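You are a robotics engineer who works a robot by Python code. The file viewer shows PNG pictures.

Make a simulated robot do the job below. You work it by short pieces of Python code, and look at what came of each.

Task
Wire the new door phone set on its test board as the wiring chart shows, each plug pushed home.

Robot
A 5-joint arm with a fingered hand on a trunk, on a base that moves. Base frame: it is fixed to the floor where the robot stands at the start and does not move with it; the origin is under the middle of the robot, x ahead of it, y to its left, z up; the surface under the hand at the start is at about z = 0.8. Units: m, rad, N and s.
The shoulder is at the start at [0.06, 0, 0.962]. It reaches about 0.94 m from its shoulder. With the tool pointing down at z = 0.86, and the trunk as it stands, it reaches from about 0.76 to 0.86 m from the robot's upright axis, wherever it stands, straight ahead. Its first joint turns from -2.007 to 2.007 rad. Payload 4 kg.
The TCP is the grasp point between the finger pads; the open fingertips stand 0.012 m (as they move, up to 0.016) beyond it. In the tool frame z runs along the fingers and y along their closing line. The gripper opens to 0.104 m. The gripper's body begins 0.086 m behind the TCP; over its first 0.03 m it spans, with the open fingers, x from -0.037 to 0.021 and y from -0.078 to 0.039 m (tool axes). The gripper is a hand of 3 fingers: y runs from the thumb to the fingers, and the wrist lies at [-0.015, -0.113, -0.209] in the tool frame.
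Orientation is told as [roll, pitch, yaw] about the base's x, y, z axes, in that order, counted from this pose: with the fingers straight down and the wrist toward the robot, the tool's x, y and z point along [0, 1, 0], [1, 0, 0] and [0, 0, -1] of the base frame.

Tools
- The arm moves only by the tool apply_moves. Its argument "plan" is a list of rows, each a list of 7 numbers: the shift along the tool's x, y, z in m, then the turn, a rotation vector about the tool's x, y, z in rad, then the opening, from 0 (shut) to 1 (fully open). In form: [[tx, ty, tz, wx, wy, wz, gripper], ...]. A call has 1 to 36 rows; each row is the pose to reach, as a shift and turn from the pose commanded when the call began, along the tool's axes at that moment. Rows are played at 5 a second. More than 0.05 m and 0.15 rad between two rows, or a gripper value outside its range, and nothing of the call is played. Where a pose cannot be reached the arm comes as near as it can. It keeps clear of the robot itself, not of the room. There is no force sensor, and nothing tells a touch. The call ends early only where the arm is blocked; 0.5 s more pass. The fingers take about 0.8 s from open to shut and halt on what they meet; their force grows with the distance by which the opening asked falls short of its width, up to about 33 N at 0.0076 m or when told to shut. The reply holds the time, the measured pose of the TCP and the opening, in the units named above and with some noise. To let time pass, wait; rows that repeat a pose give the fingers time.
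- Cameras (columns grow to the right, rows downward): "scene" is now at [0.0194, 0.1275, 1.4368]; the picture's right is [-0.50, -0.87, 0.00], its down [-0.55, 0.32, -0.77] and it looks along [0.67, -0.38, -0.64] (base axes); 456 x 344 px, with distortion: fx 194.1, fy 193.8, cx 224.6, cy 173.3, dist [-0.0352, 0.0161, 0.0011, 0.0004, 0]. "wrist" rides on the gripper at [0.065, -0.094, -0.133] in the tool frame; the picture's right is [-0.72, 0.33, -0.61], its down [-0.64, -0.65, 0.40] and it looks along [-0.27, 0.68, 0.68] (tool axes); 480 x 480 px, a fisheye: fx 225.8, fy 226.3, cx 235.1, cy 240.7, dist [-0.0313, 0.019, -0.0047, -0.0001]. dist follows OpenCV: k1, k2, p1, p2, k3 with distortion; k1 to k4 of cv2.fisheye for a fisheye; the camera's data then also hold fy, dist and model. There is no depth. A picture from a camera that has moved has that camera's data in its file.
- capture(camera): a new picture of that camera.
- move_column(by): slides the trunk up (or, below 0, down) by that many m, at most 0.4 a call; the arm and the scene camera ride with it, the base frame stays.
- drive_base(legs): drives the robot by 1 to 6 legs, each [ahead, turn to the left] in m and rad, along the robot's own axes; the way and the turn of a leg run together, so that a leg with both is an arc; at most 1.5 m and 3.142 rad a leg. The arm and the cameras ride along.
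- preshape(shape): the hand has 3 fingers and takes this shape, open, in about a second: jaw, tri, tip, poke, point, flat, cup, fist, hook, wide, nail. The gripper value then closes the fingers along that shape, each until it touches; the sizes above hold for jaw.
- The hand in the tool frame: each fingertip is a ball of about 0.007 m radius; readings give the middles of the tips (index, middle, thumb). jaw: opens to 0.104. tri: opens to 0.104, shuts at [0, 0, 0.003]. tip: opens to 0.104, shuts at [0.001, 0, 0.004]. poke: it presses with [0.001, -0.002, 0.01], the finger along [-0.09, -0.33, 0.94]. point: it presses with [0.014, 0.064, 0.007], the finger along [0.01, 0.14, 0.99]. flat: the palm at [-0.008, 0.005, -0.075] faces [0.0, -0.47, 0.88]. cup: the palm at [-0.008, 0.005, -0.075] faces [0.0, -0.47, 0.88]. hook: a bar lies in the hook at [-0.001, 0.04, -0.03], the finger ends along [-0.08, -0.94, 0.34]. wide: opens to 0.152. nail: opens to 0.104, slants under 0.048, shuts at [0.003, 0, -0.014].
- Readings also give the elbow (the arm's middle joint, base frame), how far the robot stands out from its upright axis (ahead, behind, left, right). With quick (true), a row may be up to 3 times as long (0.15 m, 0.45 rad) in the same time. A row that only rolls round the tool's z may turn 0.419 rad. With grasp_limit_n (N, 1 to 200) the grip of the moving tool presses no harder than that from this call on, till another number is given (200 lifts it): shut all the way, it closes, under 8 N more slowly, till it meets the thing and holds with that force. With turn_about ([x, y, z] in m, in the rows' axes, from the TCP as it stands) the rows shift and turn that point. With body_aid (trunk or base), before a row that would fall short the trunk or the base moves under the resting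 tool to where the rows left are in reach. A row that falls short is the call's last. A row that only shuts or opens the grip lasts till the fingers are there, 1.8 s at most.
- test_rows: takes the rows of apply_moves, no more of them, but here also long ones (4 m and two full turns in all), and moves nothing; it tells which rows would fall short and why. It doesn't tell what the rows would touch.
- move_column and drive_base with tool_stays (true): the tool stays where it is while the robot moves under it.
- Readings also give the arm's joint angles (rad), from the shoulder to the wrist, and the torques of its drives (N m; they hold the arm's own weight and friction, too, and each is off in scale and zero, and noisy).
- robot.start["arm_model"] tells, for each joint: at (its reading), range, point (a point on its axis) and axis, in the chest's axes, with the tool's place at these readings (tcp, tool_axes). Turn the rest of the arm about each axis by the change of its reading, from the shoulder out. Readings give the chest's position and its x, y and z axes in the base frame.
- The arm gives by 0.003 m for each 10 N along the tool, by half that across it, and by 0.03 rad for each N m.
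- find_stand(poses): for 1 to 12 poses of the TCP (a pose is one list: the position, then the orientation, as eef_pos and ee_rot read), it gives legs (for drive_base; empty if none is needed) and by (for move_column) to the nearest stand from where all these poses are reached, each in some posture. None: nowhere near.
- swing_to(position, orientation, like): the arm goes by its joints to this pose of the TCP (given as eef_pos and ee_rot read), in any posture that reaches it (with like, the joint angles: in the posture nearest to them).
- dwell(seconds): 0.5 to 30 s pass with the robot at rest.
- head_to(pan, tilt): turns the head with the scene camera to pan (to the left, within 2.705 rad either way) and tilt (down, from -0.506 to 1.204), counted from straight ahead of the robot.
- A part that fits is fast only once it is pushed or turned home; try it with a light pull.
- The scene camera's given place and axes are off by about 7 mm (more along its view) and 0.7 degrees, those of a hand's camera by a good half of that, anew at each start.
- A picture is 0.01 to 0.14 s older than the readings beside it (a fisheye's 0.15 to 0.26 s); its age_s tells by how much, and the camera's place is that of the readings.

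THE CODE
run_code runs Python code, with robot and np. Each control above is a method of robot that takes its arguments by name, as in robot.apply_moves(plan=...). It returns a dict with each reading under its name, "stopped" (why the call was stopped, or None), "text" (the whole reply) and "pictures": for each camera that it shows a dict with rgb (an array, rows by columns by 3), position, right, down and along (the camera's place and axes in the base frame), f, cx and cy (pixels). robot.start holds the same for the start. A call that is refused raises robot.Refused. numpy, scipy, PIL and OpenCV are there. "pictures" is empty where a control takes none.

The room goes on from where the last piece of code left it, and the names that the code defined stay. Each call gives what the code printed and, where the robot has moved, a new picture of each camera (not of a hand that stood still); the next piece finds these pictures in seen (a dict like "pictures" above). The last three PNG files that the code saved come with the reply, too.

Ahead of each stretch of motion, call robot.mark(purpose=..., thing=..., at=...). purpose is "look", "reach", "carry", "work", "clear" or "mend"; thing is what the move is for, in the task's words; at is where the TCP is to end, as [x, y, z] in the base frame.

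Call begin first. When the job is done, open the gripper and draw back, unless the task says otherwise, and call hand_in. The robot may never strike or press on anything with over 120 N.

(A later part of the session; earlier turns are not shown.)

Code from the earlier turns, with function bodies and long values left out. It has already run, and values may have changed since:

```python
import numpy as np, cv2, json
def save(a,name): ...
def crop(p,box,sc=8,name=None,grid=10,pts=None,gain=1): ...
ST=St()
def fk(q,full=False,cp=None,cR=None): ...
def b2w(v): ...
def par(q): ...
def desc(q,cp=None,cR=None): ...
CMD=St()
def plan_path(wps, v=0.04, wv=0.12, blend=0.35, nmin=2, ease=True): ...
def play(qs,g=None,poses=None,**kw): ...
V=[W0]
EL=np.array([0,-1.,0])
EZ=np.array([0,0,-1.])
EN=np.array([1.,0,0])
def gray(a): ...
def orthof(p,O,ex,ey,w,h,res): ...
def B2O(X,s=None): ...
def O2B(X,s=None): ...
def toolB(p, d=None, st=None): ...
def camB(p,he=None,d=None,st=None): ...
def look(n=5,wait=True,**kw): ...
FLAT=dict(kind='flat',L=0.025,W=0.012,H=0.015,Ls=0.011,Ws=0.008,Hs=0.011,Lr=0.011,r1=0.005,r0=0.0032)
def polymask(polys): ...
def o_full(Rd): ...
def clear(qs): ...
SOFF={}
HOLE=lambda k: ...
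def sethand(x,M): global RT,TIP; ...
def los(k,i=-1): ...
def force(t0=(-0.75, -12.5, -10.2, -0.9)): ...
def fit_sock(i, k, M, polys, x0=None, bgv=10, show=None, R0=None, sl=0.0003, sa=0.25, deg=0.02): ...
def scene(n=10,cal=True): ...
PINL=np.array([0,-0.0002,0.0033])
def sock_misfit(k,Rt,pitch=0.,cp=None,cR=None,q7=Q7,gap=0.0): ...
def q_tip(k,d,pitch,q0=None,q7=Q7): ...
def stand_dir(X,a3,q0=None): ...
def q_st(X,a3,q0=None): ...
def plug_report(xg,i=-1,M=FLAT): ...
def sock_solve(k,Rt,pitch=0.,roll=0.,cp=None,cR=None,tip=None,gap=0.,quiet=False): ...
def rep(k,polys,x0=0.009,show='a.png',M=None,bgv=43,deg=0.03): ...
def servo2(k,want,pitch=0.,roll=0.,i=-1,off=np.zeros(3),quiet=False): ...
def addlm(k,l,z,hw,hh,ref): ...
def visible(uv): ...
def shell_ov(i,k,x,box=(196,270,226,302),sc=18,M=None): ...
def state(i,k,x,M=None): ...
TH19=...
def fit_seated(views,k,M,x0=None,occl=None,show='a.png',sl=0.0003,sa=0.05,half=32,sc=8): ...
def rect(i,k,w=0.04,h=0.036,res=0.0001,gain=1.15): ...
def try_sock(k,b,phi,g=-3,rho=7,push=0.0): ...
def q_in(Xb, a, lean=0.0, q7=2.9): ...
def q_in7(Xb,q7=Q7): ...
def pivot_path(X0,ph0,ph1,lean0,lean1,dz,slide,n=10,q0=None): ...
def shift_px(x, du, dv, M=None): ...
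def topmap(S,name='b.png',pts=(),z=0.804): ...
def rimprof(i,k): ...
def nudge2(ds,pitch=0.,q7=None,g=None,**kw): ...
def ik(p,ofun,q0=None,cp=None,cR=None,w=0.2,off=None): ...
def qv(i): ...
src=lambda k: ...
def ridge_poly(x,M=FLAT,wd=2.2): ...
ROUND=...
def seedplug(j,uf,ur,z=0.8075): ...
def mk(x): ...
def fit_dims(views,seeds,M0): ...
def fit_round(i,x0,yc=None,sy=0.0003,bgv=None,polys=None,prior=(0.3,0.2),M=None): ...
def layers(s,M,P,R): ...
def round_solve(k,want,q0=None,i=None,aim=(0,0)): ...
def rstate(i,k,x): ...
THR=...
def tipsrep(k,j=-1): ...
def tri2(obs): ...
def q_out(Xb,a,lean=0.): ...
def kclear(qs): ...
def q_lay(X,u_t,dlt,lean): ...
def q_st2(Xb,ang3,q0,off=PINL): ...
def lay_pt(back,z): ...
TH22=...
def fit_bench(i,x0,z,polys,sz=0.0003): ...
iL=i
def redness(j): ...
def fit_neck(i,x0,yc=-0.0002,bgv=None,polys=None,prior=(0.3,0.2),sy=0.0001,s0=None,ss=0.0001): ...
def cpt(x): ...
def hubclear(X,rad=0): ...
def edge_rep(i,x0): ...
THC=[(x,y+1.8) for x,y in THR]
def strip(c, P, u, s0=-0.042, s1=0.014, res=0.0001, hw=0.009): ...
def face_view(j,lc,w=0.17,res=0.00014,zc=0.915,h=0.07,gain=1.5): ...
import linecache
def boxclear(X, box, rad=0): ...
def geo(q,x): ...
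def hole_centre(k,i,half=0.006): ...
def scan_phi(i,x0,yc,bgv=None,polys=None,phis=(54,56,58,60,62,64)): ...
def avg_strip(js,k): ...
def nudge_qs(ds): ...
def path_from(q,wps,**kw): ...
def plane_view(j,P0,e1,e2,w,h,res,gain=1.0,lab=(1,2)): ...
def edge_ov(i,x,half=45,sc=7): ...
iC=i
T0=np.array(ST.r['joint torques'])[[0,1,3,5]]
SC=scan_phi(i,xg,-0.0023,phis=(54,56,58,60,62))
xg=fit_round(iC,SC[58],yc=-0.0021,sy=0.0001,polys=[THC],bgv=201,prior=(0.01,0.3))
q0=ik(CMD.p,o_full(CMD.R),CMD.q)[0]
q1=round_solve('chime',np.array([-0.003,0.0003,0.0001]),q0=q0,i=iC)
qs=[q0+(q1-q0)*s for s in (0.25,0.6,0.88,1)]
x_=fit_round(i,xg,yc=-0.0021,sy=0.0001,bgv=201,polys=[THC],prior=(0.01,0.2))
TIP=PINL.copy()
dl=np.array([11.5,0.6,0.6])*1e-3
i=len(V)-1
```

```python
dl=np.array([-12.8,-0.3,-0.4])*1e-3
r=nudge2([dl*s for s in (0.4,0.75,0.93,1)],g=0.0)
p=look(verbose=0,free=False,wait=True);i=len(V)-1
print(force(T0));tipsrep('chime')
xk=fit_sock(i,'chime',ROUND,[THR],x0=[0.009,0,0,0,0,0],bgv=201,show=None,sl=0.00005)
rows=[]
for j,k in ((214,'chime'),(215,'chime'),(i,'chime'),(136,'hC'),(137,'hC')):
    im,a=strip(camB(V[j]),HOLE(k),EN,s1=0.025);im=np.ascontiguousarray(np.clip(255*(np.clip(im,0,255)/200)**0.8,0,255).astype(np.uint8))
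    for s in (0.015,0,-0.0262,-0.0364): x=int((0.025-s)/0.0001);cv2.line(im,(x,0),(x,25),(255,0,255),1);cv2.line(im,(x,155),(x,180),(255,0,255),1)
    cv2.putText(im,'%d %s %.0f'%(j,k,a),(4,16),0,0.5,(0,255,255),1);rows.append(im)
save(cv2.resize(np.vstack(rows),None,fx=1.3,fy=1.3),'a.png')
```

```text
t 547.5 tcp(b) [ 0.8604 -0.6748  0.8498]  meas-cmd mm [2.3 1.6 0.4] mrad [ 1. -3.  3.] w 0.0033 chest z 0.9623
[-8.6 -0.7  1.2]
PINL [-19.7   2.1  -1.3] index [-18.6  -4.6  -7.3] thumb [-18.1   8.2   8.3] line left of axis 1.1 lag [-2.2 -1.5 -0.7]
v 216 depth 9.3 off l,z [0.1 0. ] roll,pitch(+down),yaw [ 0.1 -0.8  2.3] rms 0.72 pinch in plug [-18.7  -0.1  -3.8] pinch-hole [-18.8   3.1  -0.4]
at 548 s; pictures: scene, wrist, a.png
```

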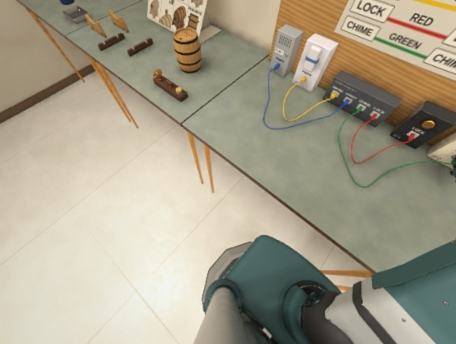

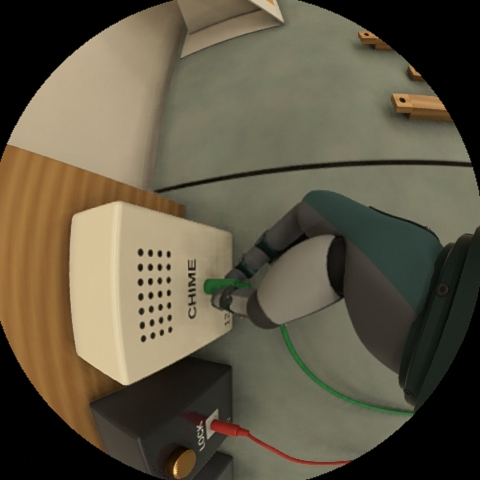

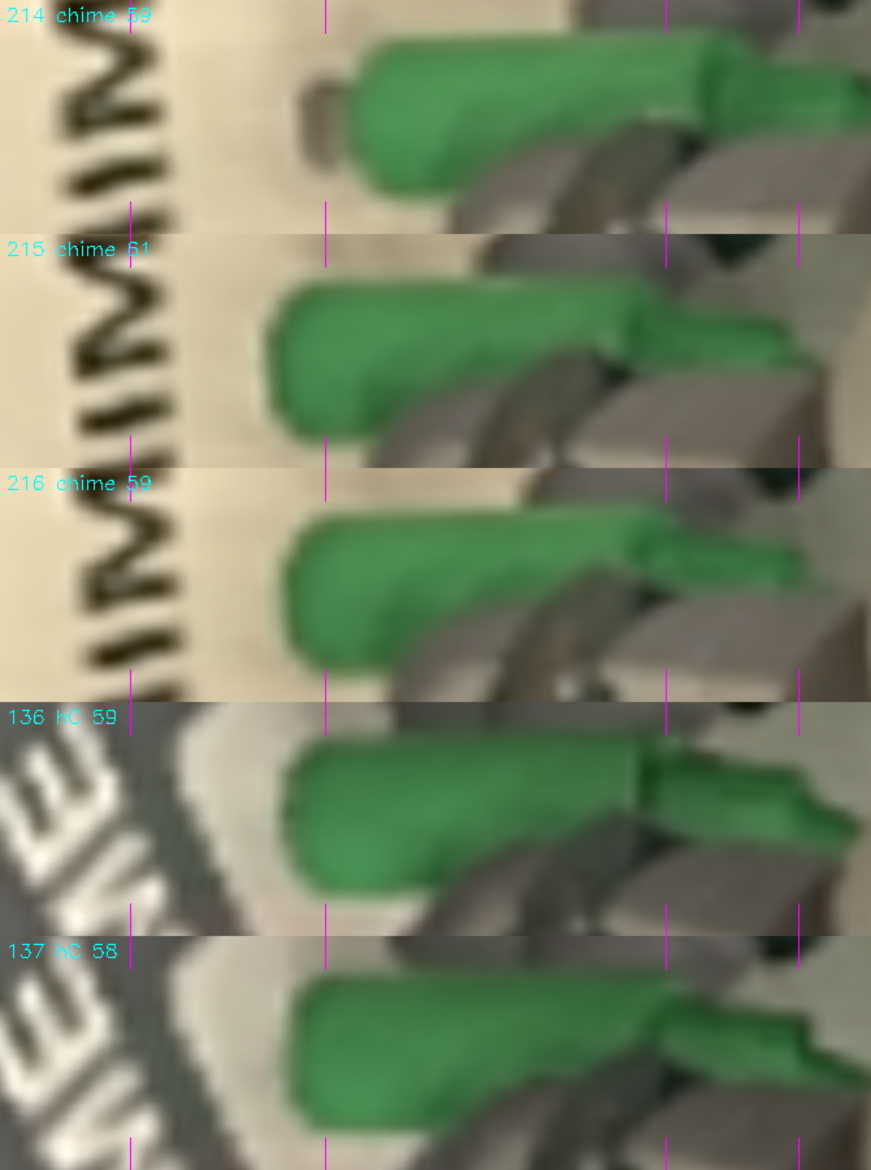

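```python
print(FLAT)
def reg_off(j,k,ref,box=(-0.03,0.03,-0.034,-0.009)):
    # shift of the face texture (lettering above the port) in view j against a reference view, in the face plane
    res=0.0002;c0=HOLE(k)+EZ*0.5*(box[2]+box[3]);w=box[1]-box[0];h=box[3]-box[2]
    A=gray(orthof(camB(V[ref]),c0,EL,EZ,w,h,res)[0]).astype(np.float32);B=gray(orthof(camB(V[j]),c0,EL,EZ,w+0.008,h+0.008,res)[0]).astype(np.float32)
    A=cv2.GaussianBlur(A,(0,0),2);B=cv2.GaussianBlur(B,(0,0),2)
    m=cv2.matchTemplate(B,A,cv2.TM_CCOEFF_NORMED);y,x=np.unravel_index(m.argmax(),m.shape)
    sp=lambda a,b,c:0.5*(a-c)/(a-2*b+c)
    try: dx=x+sp(*m[y,x-1:x+2]);dy=y+sp(*m[y-1:y+2,x])
    except Exception: dx,dy=x,y
    return np.array([dx-(B.shape[1]-A.shape[1])/2,dy-(B.shape[0]-A.shape[0])/2])*res,m.max()
def fit_reg(j,k,ref,M,polys,bgv,x0):
    o,cc=reg_off(j,k,ref,box=(-0.022,0.022,-0.028,-0.009));old=SOFF[k].copy()
    SOFF[k]=old+EL*o[0]+EZ*o[1];print(k,'reg',(o*1e3).round(2),'cc %.2f'%cc,end=' ')
    try:
        if polys is None: x=fit_seated([j],k,M,show=None,sa=0.03,sl=0.00005)
        else: x=fit_sock(j,k,M,polys,x0=[x0,0,0,0,0,0],bgv=bgv,sl=0.00005)
    finally: SOFF[k]=old
    return x
for j in (134,135,136,137): fit_reg(j,'hC',127,ROUND,[THR],127,0.008)
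for j in (138,178,187,190,192): fit_reg(j,'hC',127,ROUND,[TH19] if j==138 else None,127,0.008)
for j in (185,186): fit_reg(j,'hL',181,ROUND,[THR],iL,0.009)
for j in (190,192): fit_reg(j,'hL',181,ROUND,None,iL,0.009)
for j in (197,198,199,200): fit_reg(j,'lock',193,ROUND,[THR],187,0.009)
for j in (201,212,213): fit_reg(j,'lock',193,ROUND,[TH22] if j==201 else None,187,0.009)
for j in (214,215,216): fit_reg(j,'chime',212,ROUND,[THR],201,0.009 if j>214 else 0.004)
```

```text
{'kind': 'flat', 'L': 0.025, 'W': 0.012, 'H': 0.0152, 'Ls': 0.012, 'Ws': 0.008, 'Hs': 0.012, 'Lr': 0.01, 'r1': 0.004, 'r0': 0.003, 'rb': 0.0012, 'rs': 0.001}
hC reg [0.18 0.08] cc 0.98 v 134 depth 5.8 off l,z [0. 0.] roll,pitch(+down),yaw [ 0.1 -0.4 -2.6] rms 0.53 pinch in plug [-18.6   1.3  -2.5] pinch-hole [-22.    3.4   1.2]
hC reg [0.07 0.11] cc 0.98 v 135 depth 8.6 off l,z [-0. -0.] roll,pitch(+down),yaw [ 0.1 -1.   1.6] rms 0.62 pinch in plug [-15.4   0.1  -2.5] pinch-hole [-16.1   2.1  -0.2]
hC reg [-0.04  0.16] cc 0.98 v 136 depth 8.9 off l,z [0. 0.] roll,pitch(+down),yaw [ 0.  -1.5  2.9] rms 0.67 pinch in plug [-13.9   1.9  -2.1] pinch-hole [-14.3   1.3   1.5]
hC reg [0.09 0.15] cc 0.98 v 137 depth 9.0 off l,z [0. 0.] roll,pitch(+down),yaw [ 0.1 -0.9  0.2] rms 0.62 pinch in plug [-16.4   1.2  -3.2] pinch-hole [-16.7   3.2   0.9]
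hC reg [0.07 0.01] cc 0.98 v 138 depth 8.6 off l,z [0. 0.] roll,pitch(+down),yaw [ 0.   0.7 -0.8] rms 0.51 pinch in plug [-48.9   9.7  34.1] pinch-hole [-49.9 -33.4  10.3]
hC reg [0.   0.16] cc 0.98 [178] depth 8.67 off l,z [-0. -0.] angles [-0.5 -0.2 -1.8] rms 0.54
hC reg [-0.09  0.06] cc 0.93 [187] depth 8.40 off l,z [-0.  0.] angles [-0.   0.2 -0.5] rms 0.51
hC reg [0.01 0.17] cc 0.98 [190] depth 8.58 off l,z [-0.  0.] angles [ 0.5  0.  -1.4] rms 0.55
hC reg [-0.04  0.22] cc 0.98 [192] depth 8.53 off l,z [-0.  0.] angles [ 0.2  0.1 -1.6] rms 0.52
hL reg [0.22 0.07] cc 0.97 v 185 depth 9.2 off l,z [0. 0.] roll,pitch(+down),yaw [-0.  -0.5  0.9] rms 0.75 pinch in plug [-14.6   0.4  -1.7] pinch-hole [-14.7   1.5   0.3]
hL reg [0.49 0.2 ] cc 0.97 v 186 depth 9.7 off l,z [0. 0.] roll,pitch(+down),yaw [-0.   0.2 -0.2] rms 0.62 pinch in plug [-17.6  -0.4  -2.1] pinch-hole [-17.2   2.2  -0.3]
hL reg [0.16 0.14] cc 0.95 [190] depth 9.81 off l,z [-0.01  0.  ] angles [-2.  -0.1  0. ] rms 0.57
hL reg [0.14 0.22] cc 0.96 [192] depth 9.63 off l,z [-0.  0.] angles [-0.7 -0.2  0. ] rms 0.52
lock reg [ 0.03 -0.01] cc 0.98 v 197 depth 9.0 off l,z [0. 0.] roll,pitch(+down),yaw [ 0.2 -0.5  1.2] rms 0.86 pinch in plug [-15.8  -0.1  -1.9] pinch-hole [-16.1   1.5  -0.2]
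lock reg [0.28 0.01] cc 0.98 v 198 depth 8.9 off l,z [0. 0.] roll,pitch(+down),yaw [ 0.1 -0.2  1.2] rms 0.82 pinch in plug [-14.5   0.1  -1.7] pinch-hole [-14.8   1.4   0. ]
lock reg [-0.16  0.3 ] cc 0.98 v 199 depth 9.2 off l,z [0. 0.] roll,pitch(+down),yaw [ 1.5 -0.6  1.8] rms 0.95 pinch in plug [-17.4   0.4  -2. ] pinch-hole [-17.6   1.4   0.3]
lock reg [-0.2   0.14] cc 0.98 v 200 depth 9.0 off l,z [0. 0.] roll,pitch(+down),yaw [ 1.3 -0.3  2.1] rms 0.96 pinch in plug [-17.5   0.2  -2. ] pinch-hole [-17.9   1.4   0.1]
lock reg [ 0.06 -0.39] cc 0.98 v 201 depth 9.2 off l,z [0. 0.] roll,pitch(+down),yaw [ 0.  -0.   0.2] rms 0.64 pinch in plug [-48.3   7.9  36.1] pinch-hole [-48.3 -36.2   7.9]
lock reg [ 0.47 -0.02] cc 0.95 [212] depth 8.68 off l,z [0.01 0.01] angles [0.2 0.  0.1] rms 0.71
lock reg [-0.08  0.81] cc 0.95 [213] depth 8.67 off l,z [0.   0.01] angles [ 0.1 -0.3  0.6] rms 0.69
chime reg [-0.54 -0.16] cc 0.97 v 214 depth 4.2 off l,z [ 0. -0.] roll,pitch(+down),yaw [-0.  -0.3  2.3] rms 0.39 pinch in plug [-17.7  -0.1  -1.9] pinch-hole [-22.8   1.   -0.2]
chime reg [-0.93 -1.16] cc 0.96 v 215 depth 12.7 off l,z [-0.  0.] roll,pitch(+down),yaw [-0.  -0.6  3.3] rms 0.61 pinch in plug [-18.1  -1.8  -3.3] pinch-hole [-14.8   2.4  -1.9]
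chime reg [-1.2   0.83] cc 0.97 v 216 depth 11.3 off l,z [0. 0.] roll,pitch(+down),yaw [ 0.  -0.6  3.9] rms 0.64 pinch in plug [-20.6   0.6  -3.1] pinch-hole [-18.8   1.9   0.4]
at 548 s; pictures: none, as the robot has not moved
```

```python
for j,p_ in enumerate(V[:120]):
    try: tp,tR=toolB(p_)
    except Exception as e: continue
    d=tp+tR@PINL-HOLE('street')
    if -0.06<d[0]<0 and abs(d[1])<0.04 and abs(d[2])<0.03: print(j,'street pinch',(d*1e3).round(1),'lag',((O2B(p_['cp'],p_['stand'])-tp)*1e3).round(1))
def srow(j,k):
    im,a=strip(camB(V[j]),HOLE(k),EN,s1=0.016,hw=0.011);im=np.ascontiguousarray(np.clip(255*(np.clip(im,0,255)/220)**0.8,0,255).astype(np.uint8))
    for s in (0,-0.025,-0.035): x=int((0.016-s)/0.0001);cv2.line(im,(x,0),(x,25),(255,0,255),1);cv2.line(im,(x,195),(x,220),(255,0,255),1)
    cv2.putText(im,'%d %s %.0f'%(j,k,a),(4,16),0,0.5,(0,255,255),1);return im
save(np.vstack([np.hstack([srow(a,k),srow(b,k)]) for a,b,k in ((36,37,'hP'),(63,64,'phone'),(117,118,'hS'))]),'a.png')
```

```text
73 street pinch [-46.8  -5.4  -1.1] lag [1.4 0.4 2.4]
74 street pinch [-30.4  -6.    1.1] lag [ 0.9 -0.5  0.6]
75 street pinch [-29.8  -7.2  -1.2] lag [ 0.5 -0.6  0.2]
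76 street pinch [-28.5  -7.1  -1.5] lag [ 1.4 -0.2  0. ]
77 street pinch [-22.5  -7.4  -2.1] lag [ 2.4 -0.4  1.1]
78 street pinch [-20.6  -5.   -0.8] lag [ 2.7 -0.7  2.4]
79 street pinch [-39.7  -1.   -0.7] lag [ 1.8 -0.1  1.2]
80 street pinch [-29.6   4.7  -0.7] lag [14.7 -8.8  5. ]
at 548 s; pictures: a.png
```

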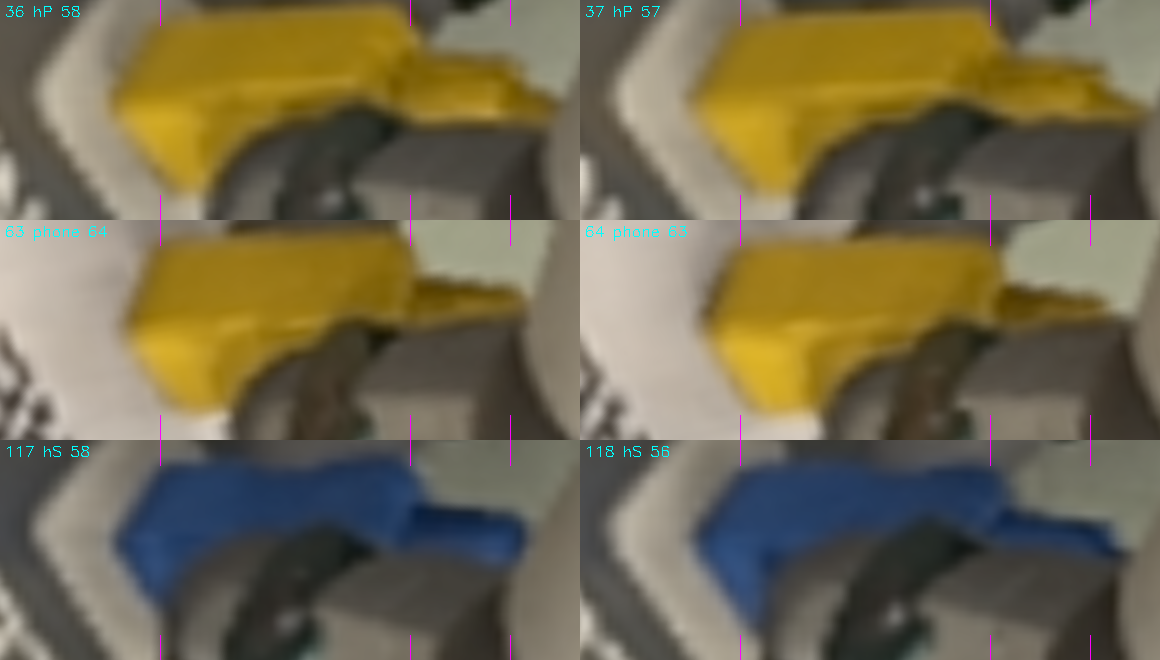

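```python
for j in range(78,86):
    p_=V[j];tp,tR=toolB(p_);d=tp+tR@PINL-HOLE('street');print(j,(d*1e3).round(1),'lag',((O2B(p_['cp'],p_['stand'])-tp)*1e3).round(1),'gap %.1f'%(np.linalg.norm(p_['tips'][0]-p_['tips'][2])*1e3))
save(np.vstack([np.hstack([srow(a,'street'),srow(b,'street')]) for a,b in ((78,79),(80,81),(82,83))]),'a.png')
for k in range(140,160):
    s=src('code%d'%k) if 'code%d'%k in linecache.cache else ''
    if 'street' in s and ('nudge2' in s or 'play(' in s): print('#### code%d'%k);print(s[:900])
```

```text
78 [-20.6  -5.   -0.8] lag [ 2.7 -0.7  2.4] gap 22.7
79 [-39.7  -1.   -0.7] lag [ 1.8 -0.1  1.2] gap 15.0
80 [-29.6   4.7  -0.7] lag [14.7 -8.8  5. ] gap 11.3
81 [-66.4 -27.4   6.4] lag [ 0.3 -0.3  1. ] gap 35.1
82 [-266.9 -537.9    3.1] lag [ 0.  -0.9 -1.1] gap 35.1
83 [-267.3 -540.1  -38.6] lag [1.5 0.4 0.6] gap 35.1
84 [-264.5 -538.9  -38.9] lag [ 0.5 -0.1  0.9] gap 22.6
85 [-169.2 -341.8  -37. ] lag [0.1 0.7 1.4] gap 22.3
at 548 s; pictures: a.png
```

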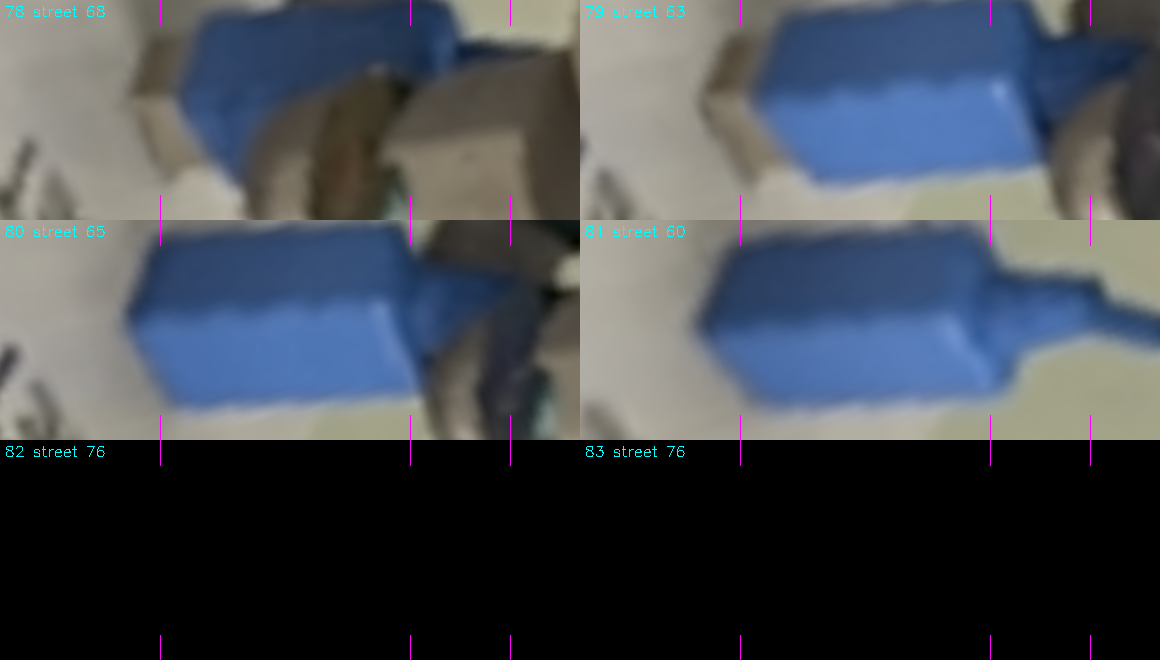

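```python
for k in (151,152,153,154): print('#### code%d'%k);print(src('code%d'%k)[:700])
tp,tR=toolB(V[-1]);zb=tR[:,2].copy();zb[2]=0;zb/=np.linalg.norm(zb);print(zb)
o=np.array([0.0032,0,0.0006])
ds=[o,o,o-zb*0.006+[0,-0.001,0.0008],o-zb*0.018+[0,-0.007,0.004],o-zb*0.036+[0,-0.018,0.012]]
qr=nudge_qs(np.array(ds));clear(qr)
tz=np.array([[0.0005,0.019,0.0035],[0,-0.02,0.003]])
for q in qr:
    P,R=fk(q);print([( (O2B(P+R@t_)-HOLE('chime'))*1e3).round(0) for t_ in tz])
robot.mark(purpose='clear',thing='green plug in the CHIME unit',at=list(map(float,fk(qr[-1])[0])))
r=play(qr,[0.0,0.22,0.22,0.22,0.24])
p=look(verbose=0,wait=False,n=5);i=len(V)-1
fit_seated([i],'chime',ROUND,occl={i:polymask([TH22])},show='a.png',sa=0.03,sl=0.0001)
fit_reg(i,'chime',212,ROUND,None,201,0.009)
```

```text
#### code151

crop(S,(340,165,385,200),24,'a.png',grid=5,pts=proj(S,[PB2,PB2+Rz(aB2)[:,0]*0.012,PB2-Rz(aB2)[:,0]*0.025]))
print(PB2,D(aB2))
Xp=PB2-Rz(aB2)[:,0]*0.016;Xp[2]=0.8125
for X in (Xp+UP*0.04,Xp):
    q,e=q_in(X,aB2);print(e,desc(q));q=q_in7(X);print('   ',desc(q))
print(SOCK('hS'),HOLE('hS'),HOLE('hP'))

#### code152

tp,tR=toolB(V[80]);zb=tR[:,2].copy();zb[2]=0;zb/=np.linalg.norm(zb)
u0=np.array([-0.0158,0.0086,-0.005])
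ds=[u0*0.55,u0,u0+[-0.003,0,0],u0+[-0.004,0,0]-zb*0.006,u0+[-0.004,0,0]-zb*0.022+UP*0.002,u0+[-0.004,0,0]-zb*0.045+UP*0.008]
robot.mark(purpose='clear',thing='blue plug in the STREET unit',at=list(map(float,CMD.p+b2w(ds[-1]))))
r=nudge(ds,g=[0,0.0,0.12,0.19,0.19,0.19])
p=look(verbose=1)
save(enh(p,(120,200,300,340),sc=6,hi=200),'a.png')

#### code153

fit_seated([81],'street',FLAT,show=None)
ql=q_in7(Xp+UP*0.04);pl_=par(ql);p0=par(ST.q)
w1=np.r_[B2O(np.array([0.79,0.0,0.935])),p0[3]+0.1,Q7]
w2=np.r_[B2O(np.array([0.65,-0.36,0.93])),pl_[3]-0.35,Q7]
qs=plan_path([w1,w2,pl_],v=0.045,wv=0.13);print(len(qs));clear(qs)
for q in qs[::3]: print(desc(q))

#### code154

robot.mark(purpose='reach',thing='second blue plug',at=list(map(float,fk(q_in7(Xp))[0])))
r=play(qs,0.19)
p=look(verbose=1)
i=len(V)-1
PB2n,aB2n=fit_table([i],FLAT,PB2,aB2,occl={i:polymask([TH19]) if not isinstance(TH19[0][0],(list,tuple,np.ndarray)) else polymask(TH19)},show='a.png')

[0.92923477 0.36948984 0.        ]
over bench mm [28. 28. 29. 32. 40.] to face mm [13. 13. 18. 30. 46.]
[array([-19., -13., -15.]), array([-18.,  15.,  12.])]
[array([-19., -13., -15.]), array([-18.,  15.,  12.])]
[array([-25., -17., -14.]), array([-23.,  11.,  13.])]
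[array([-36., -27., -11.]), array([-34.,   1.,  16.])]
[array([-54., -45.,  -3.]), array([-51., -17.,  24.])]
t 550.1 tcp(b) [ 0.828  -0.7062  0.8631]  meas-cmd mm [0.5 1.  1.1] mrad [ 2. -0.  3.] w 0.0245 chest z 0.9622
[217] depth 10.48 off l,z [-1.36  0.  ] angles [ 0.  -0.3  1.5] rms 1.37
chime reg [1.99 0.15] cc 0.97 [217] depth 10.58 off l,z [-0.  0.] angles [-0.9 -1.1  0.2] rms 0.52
at 550 s; pictures: scene, wrist, a.png
```

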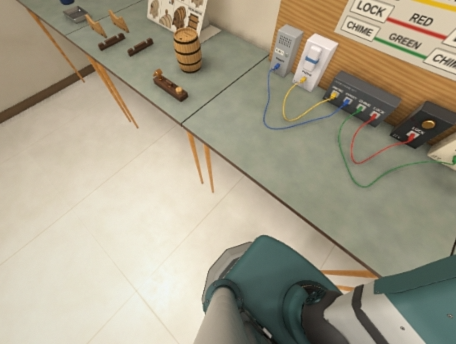

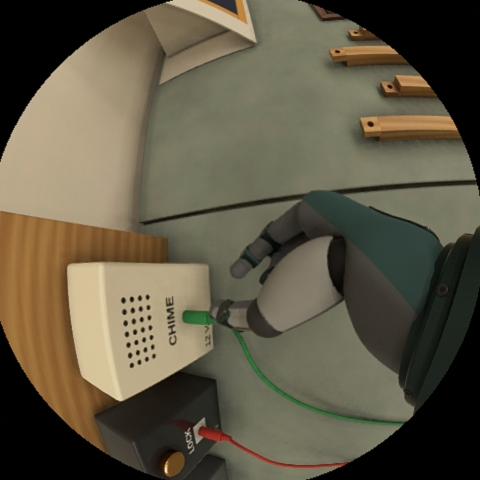

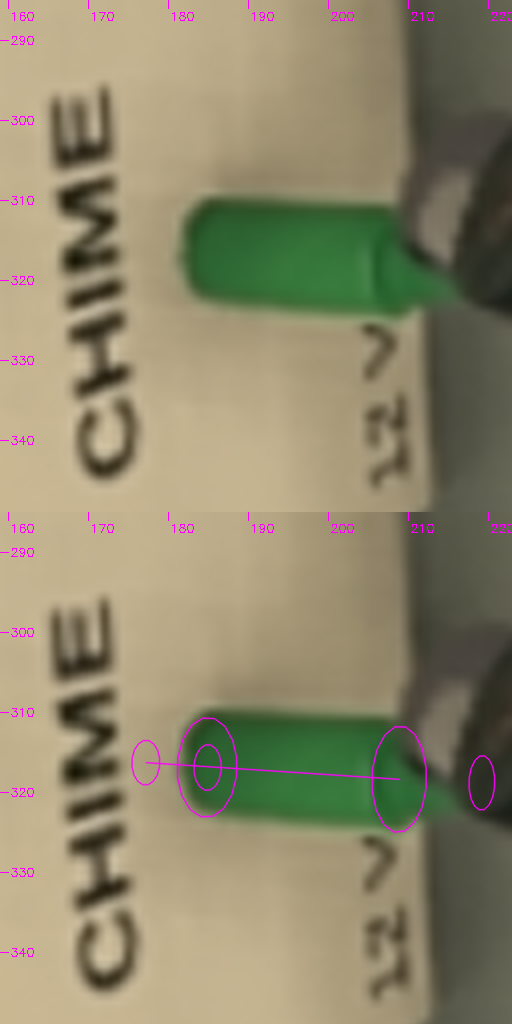

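```python
def face_reg(j,k,ref,box=(-0.022,0.022,-0.028,-0.009),gain=1.0):
    o,cc=reg_off(j,k,ref,box=box) if j!=ref else (np.zeros(2),1)
    H=HOLE(k)+EL*o[0]+EZ*o[1];res=0.00015
    im=orthof(camB(V[j]),H-EZ*0.002,EL,EZ,0.044,0.05,res)[0];im=im*(200/np.percentile(im,97));im=np.ascontiguousarray(np.clip(im,0,255).astype(np.uint8));h,w=im.shape[:2]
    c=(w//2,int(h//2+0.002/res))
    for r_ in (0.003,0.006):
        for a in np.linspace(0,2*np.pi,25): cv2.circle(im,(int(round(c[0]+r_/res*np.cos(a))),int(round(c[1]+r_/res*np.sin(a)))),1,(255,0,255),-1)
    L=los(k,j);cv2.putText(im,'%d %s %.2f %.2f'%(j,k,L[1],L[2]),(4,h-8),0,0.5,(0,255,255),1);return im
save(np.vstack([np.hstack([face_reg(j,k,ref) for j,k,ref in row]) for row in (((212,'chime',212),(215,'chime',212),(216,'chime',212),(217,'chime',212)),((127,'hC',127),(136,'hC',127),(138,'hC',127),(190,'hC',127)),((193,'lock',193),(198,'lock',193),(201,'lock',193),(208,'lock',193)),((181,'hL',181),(185,'hL',181),(187,'hL',181),(190,'hL',181)))]),'a.png')
```

```text
at 550 s; pictures: a.png
```

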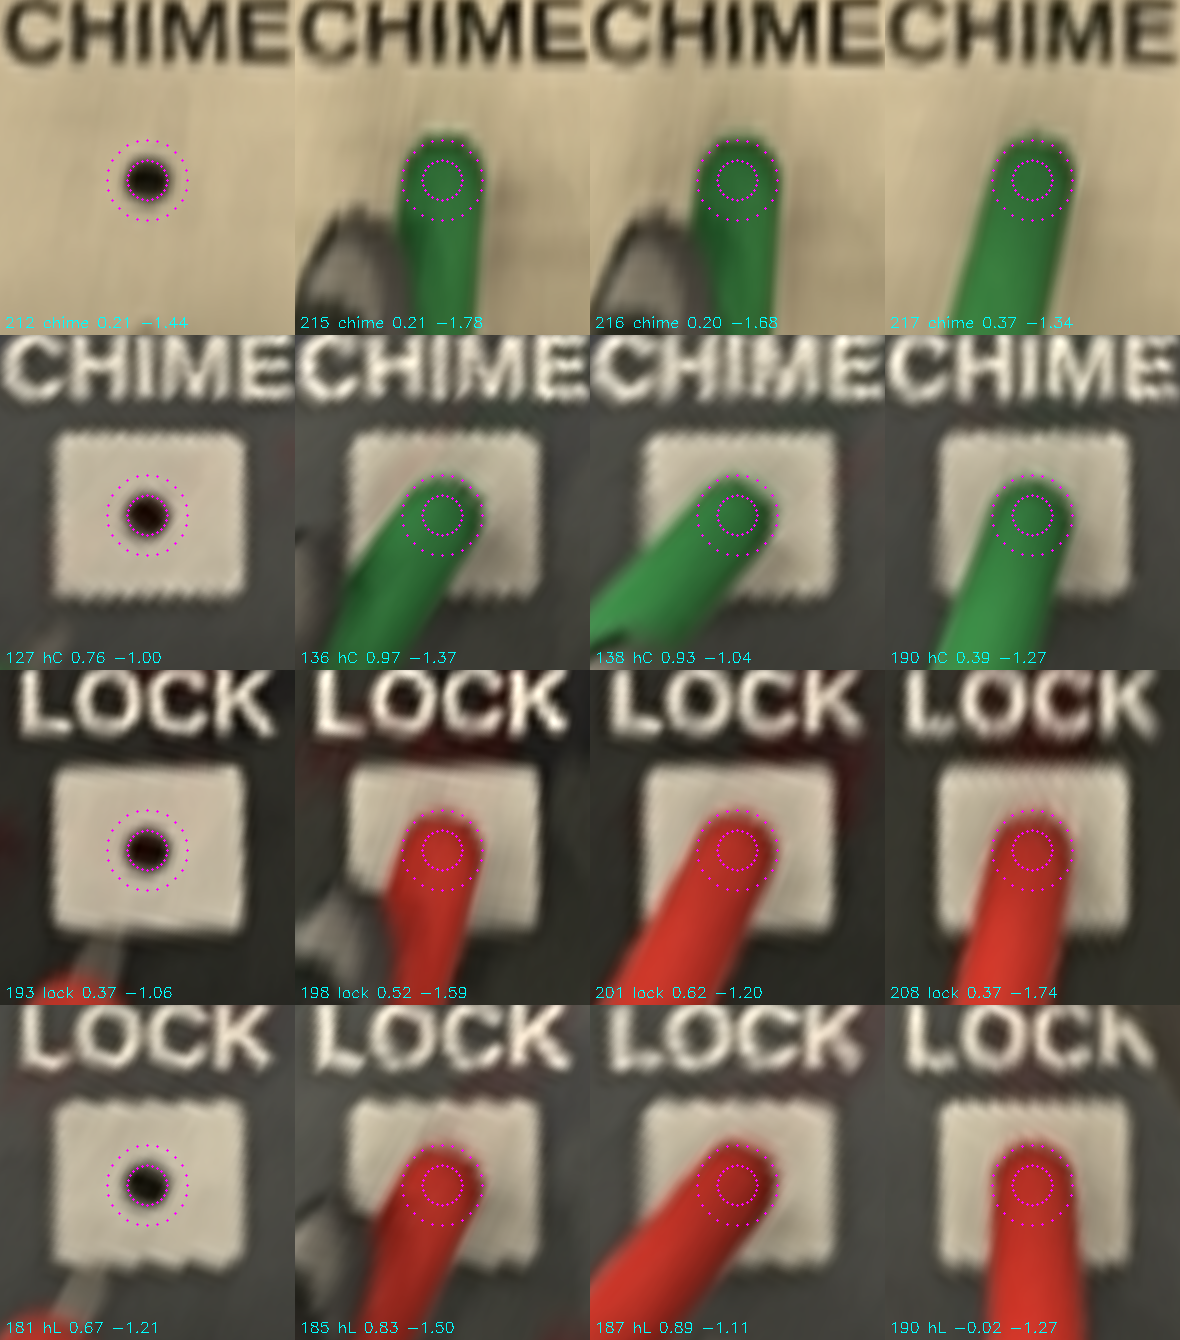

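```python
p0=par(ik(CMD.p,o_full(CMD.R),CMD.q)[0])
w1=p0.copy();w1[:3]+=b2w(np.array([-0.04,-0.012,0.04]))
w2=p0.copy();w2[:3]=B2O(np.array([0.70,-0.70,0.97]));w2[3]-=0.1;w2[4]-=0.25
qs=plan_path([w1,w2],v=0.035,wv=0.12);print(len(qs));clear(qs);print(desc(qs[-1]))
gs=np.clip(np.linspace(0.24,1.15,len(qs)+1)[1:]-0.05,0.24,1.0);gs[-1]=1.0;print(gs.round(2))
robot.mark(purpose='clear',thing='wired door phone set',at=list(map(float,fk(qs[-1])[0])))
r=play(qs,gs)
p=look(verbose=0,n=6);i=len(V)-1
S=scene();crop(S,(250,10,456,200),6,'a.png',grid=50)
save(cv2.resize(np.clip(p['rgb'],0,255).astype(np.uint8),None,fx=2.4,fy=2.4,interpolation=cv2.INTER_CUBIC),'b.png')
print(ST.r['width'])
```

```text
7
over bench mm [ 51.  72.  92. 111. 130. 144. 151.] to face mm [ 57.  79. 103. 128. 152. 171. 179.]
q [0.35 0.06 2.17 0.09 1.81] tcp [ 0.694 -0.701  0.97 ] tilt 58.7 ytilt -32.9 ydir -89.9 wrist [ 0.507 -0.658  1.112] elbow [ 0.226 -0.543  1.299] cam [ 0.614 -0.69   1.126]
[0.32 0.45 0.58 0.71 0.84 0.97 1.  ]
t 552.0 tcp(b) [ 0.6935 -0.7012  0.9678]  meas-cmd mm [-0.3 -0.6 -2.2] mrad [-0.  0.  0.] w 0.0974 chest z 0.9622
0.0975
at 557 s; pictures: scene, wrist, a.png, b.png
```

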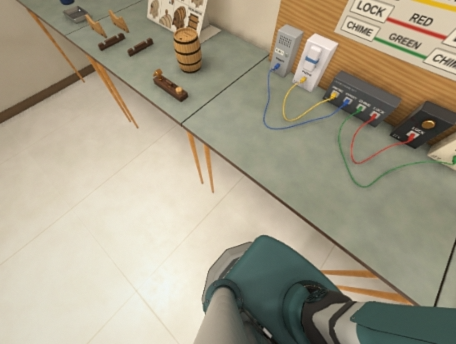

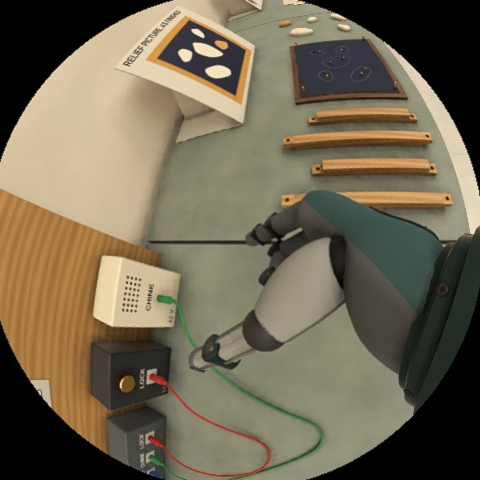

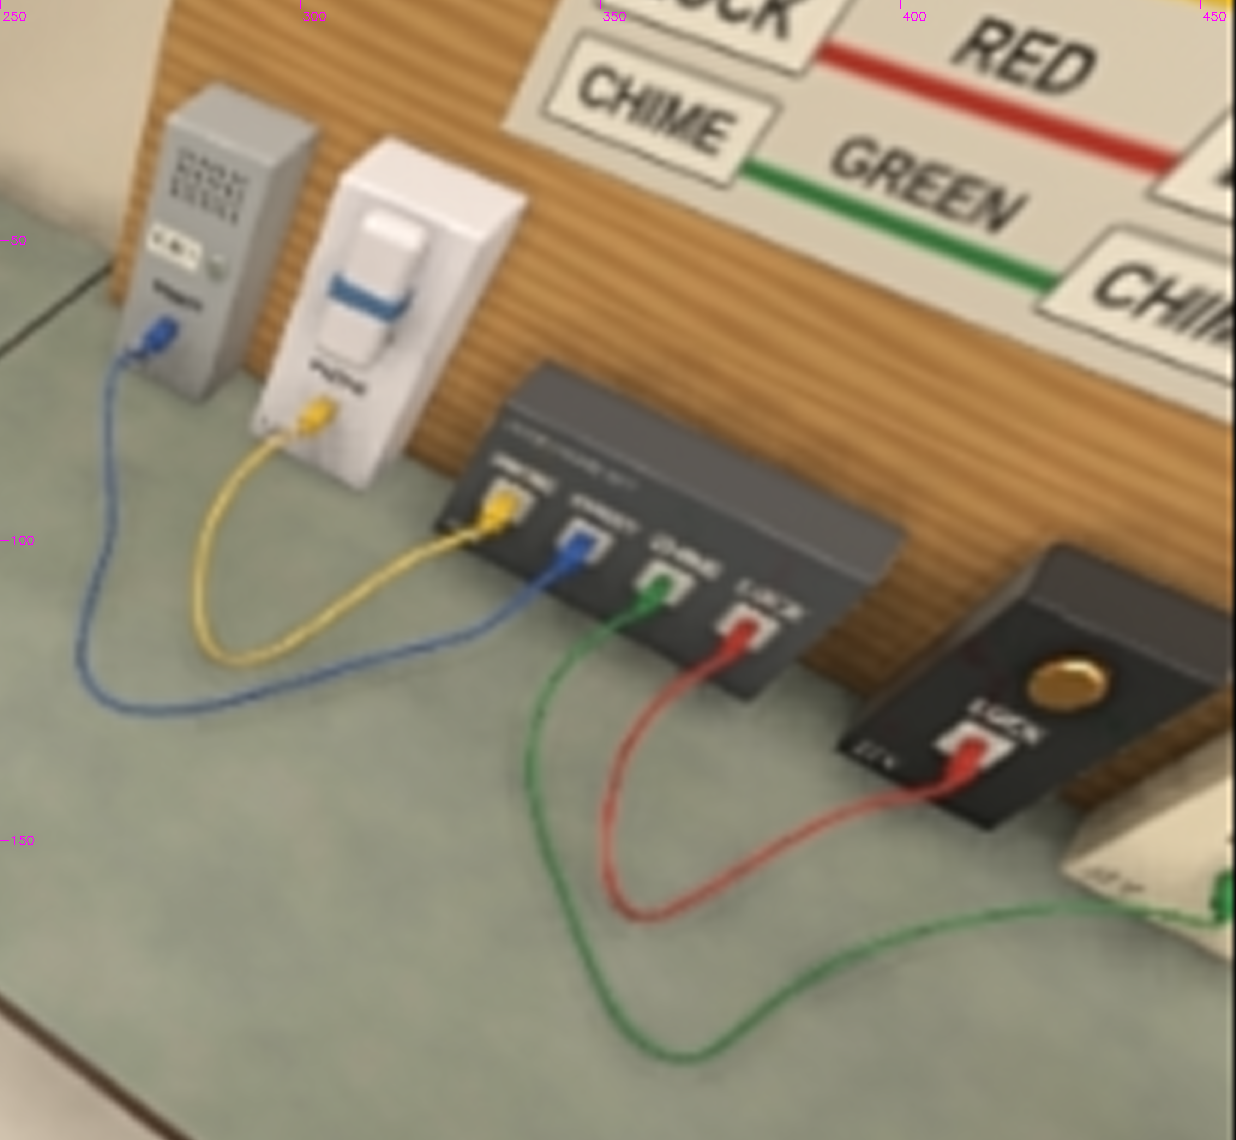

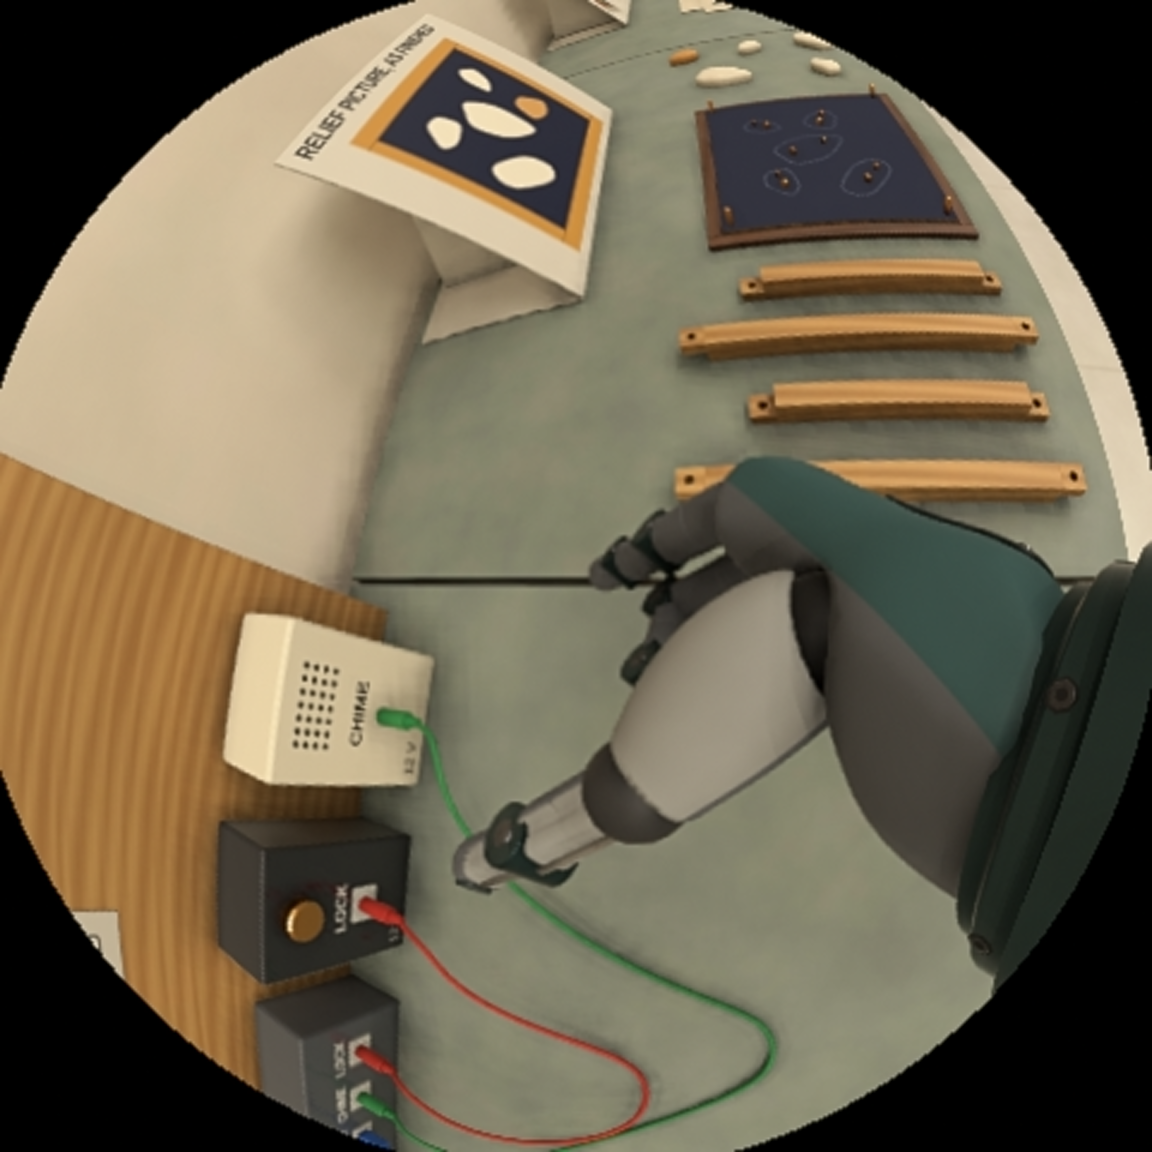

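```python
best=[]
for j in range(len(V)):
    try: c=camB(V[j])
    except Exception: continue
    X=np.array([[0.947,l,z] for l in (-0.12,-0.48) for z in (0.94,1.2)]);d=X-c['position'];a=np.degrees(np.arccos((d@c['along'])/np.linalg.norm(d,axis=1))).max()
    best.append((a,j))
best.sort();print(best[:4])
ims=[np.clip(orthof(camB(V[j]),np.array([0.947,-0.30,1.06]),EL,EZ,0.50,0.36,0.0008)[0],0,255).astype(np.uint8) for a,j in best[:2]]
save(np.hstack(ims),'a.png')
save(cv2.resize(np.asarray(robot.start['pictures']['scene']['rgb']),None,fx=2.5,fy=2.5,interpolation=cv2.INTER_CUBIC),'b.png')
```

```text
[(np.float64(64.97369308218646), 0), (np.float64(65.69187662580775), 1), (np.float64(66.21740186296323), 86), (np.float64(66.78955516976887), 105)]
at 557 s; pictures: a.png, b.png
```

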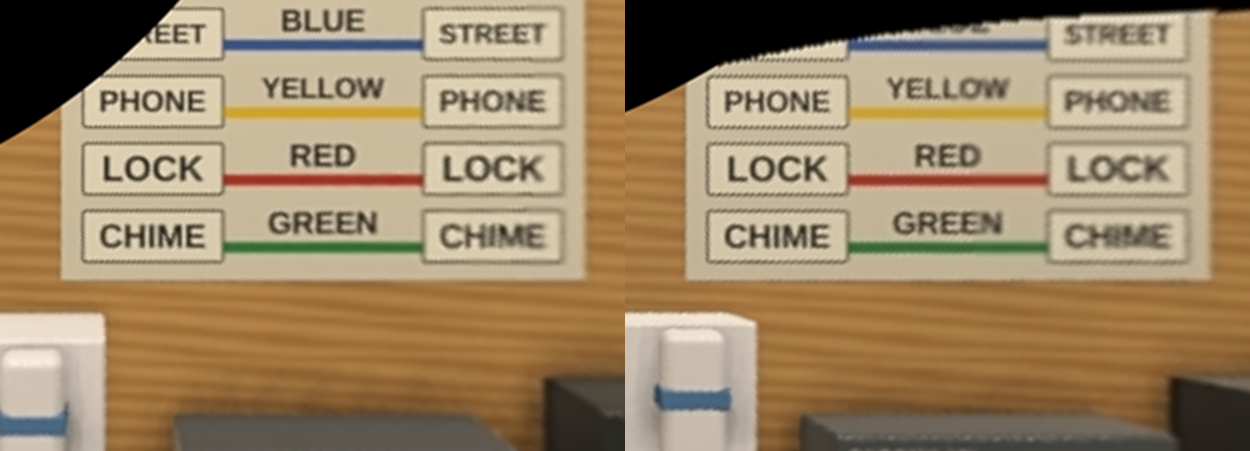

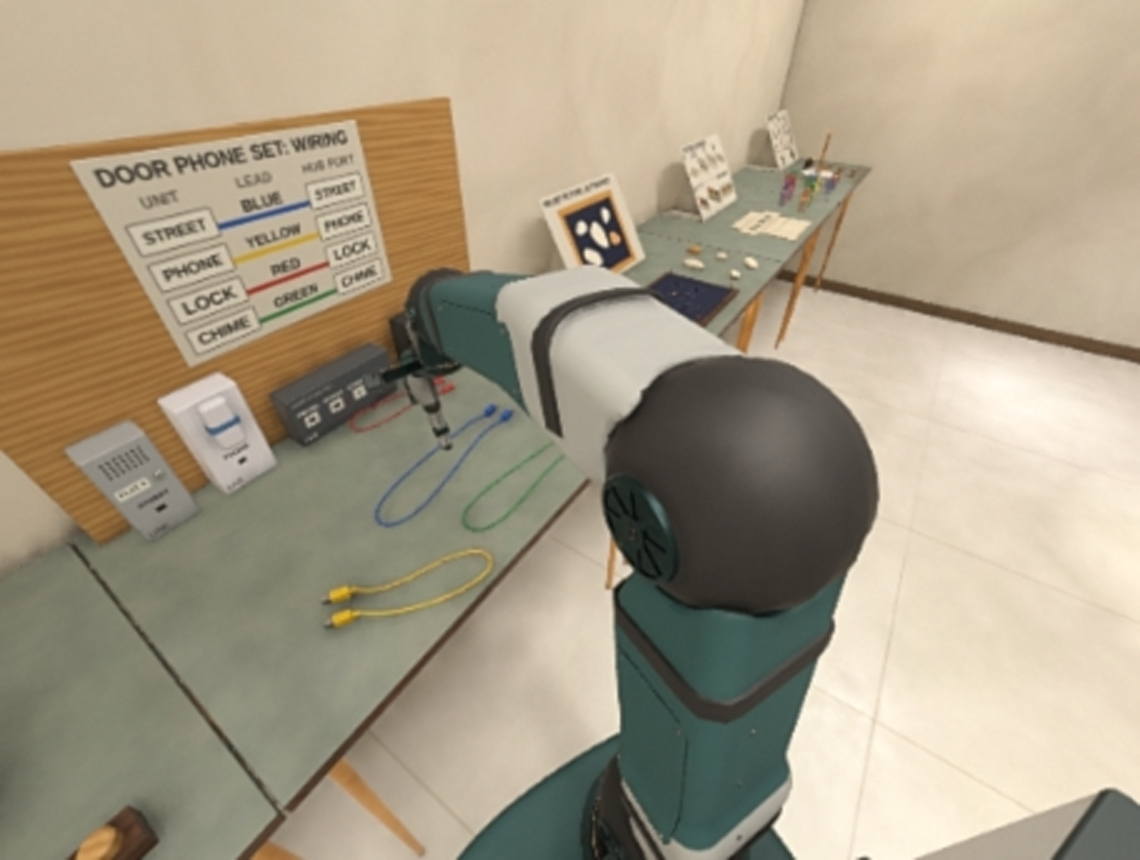

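Request:
hand_in()

```text
Handed in.
```

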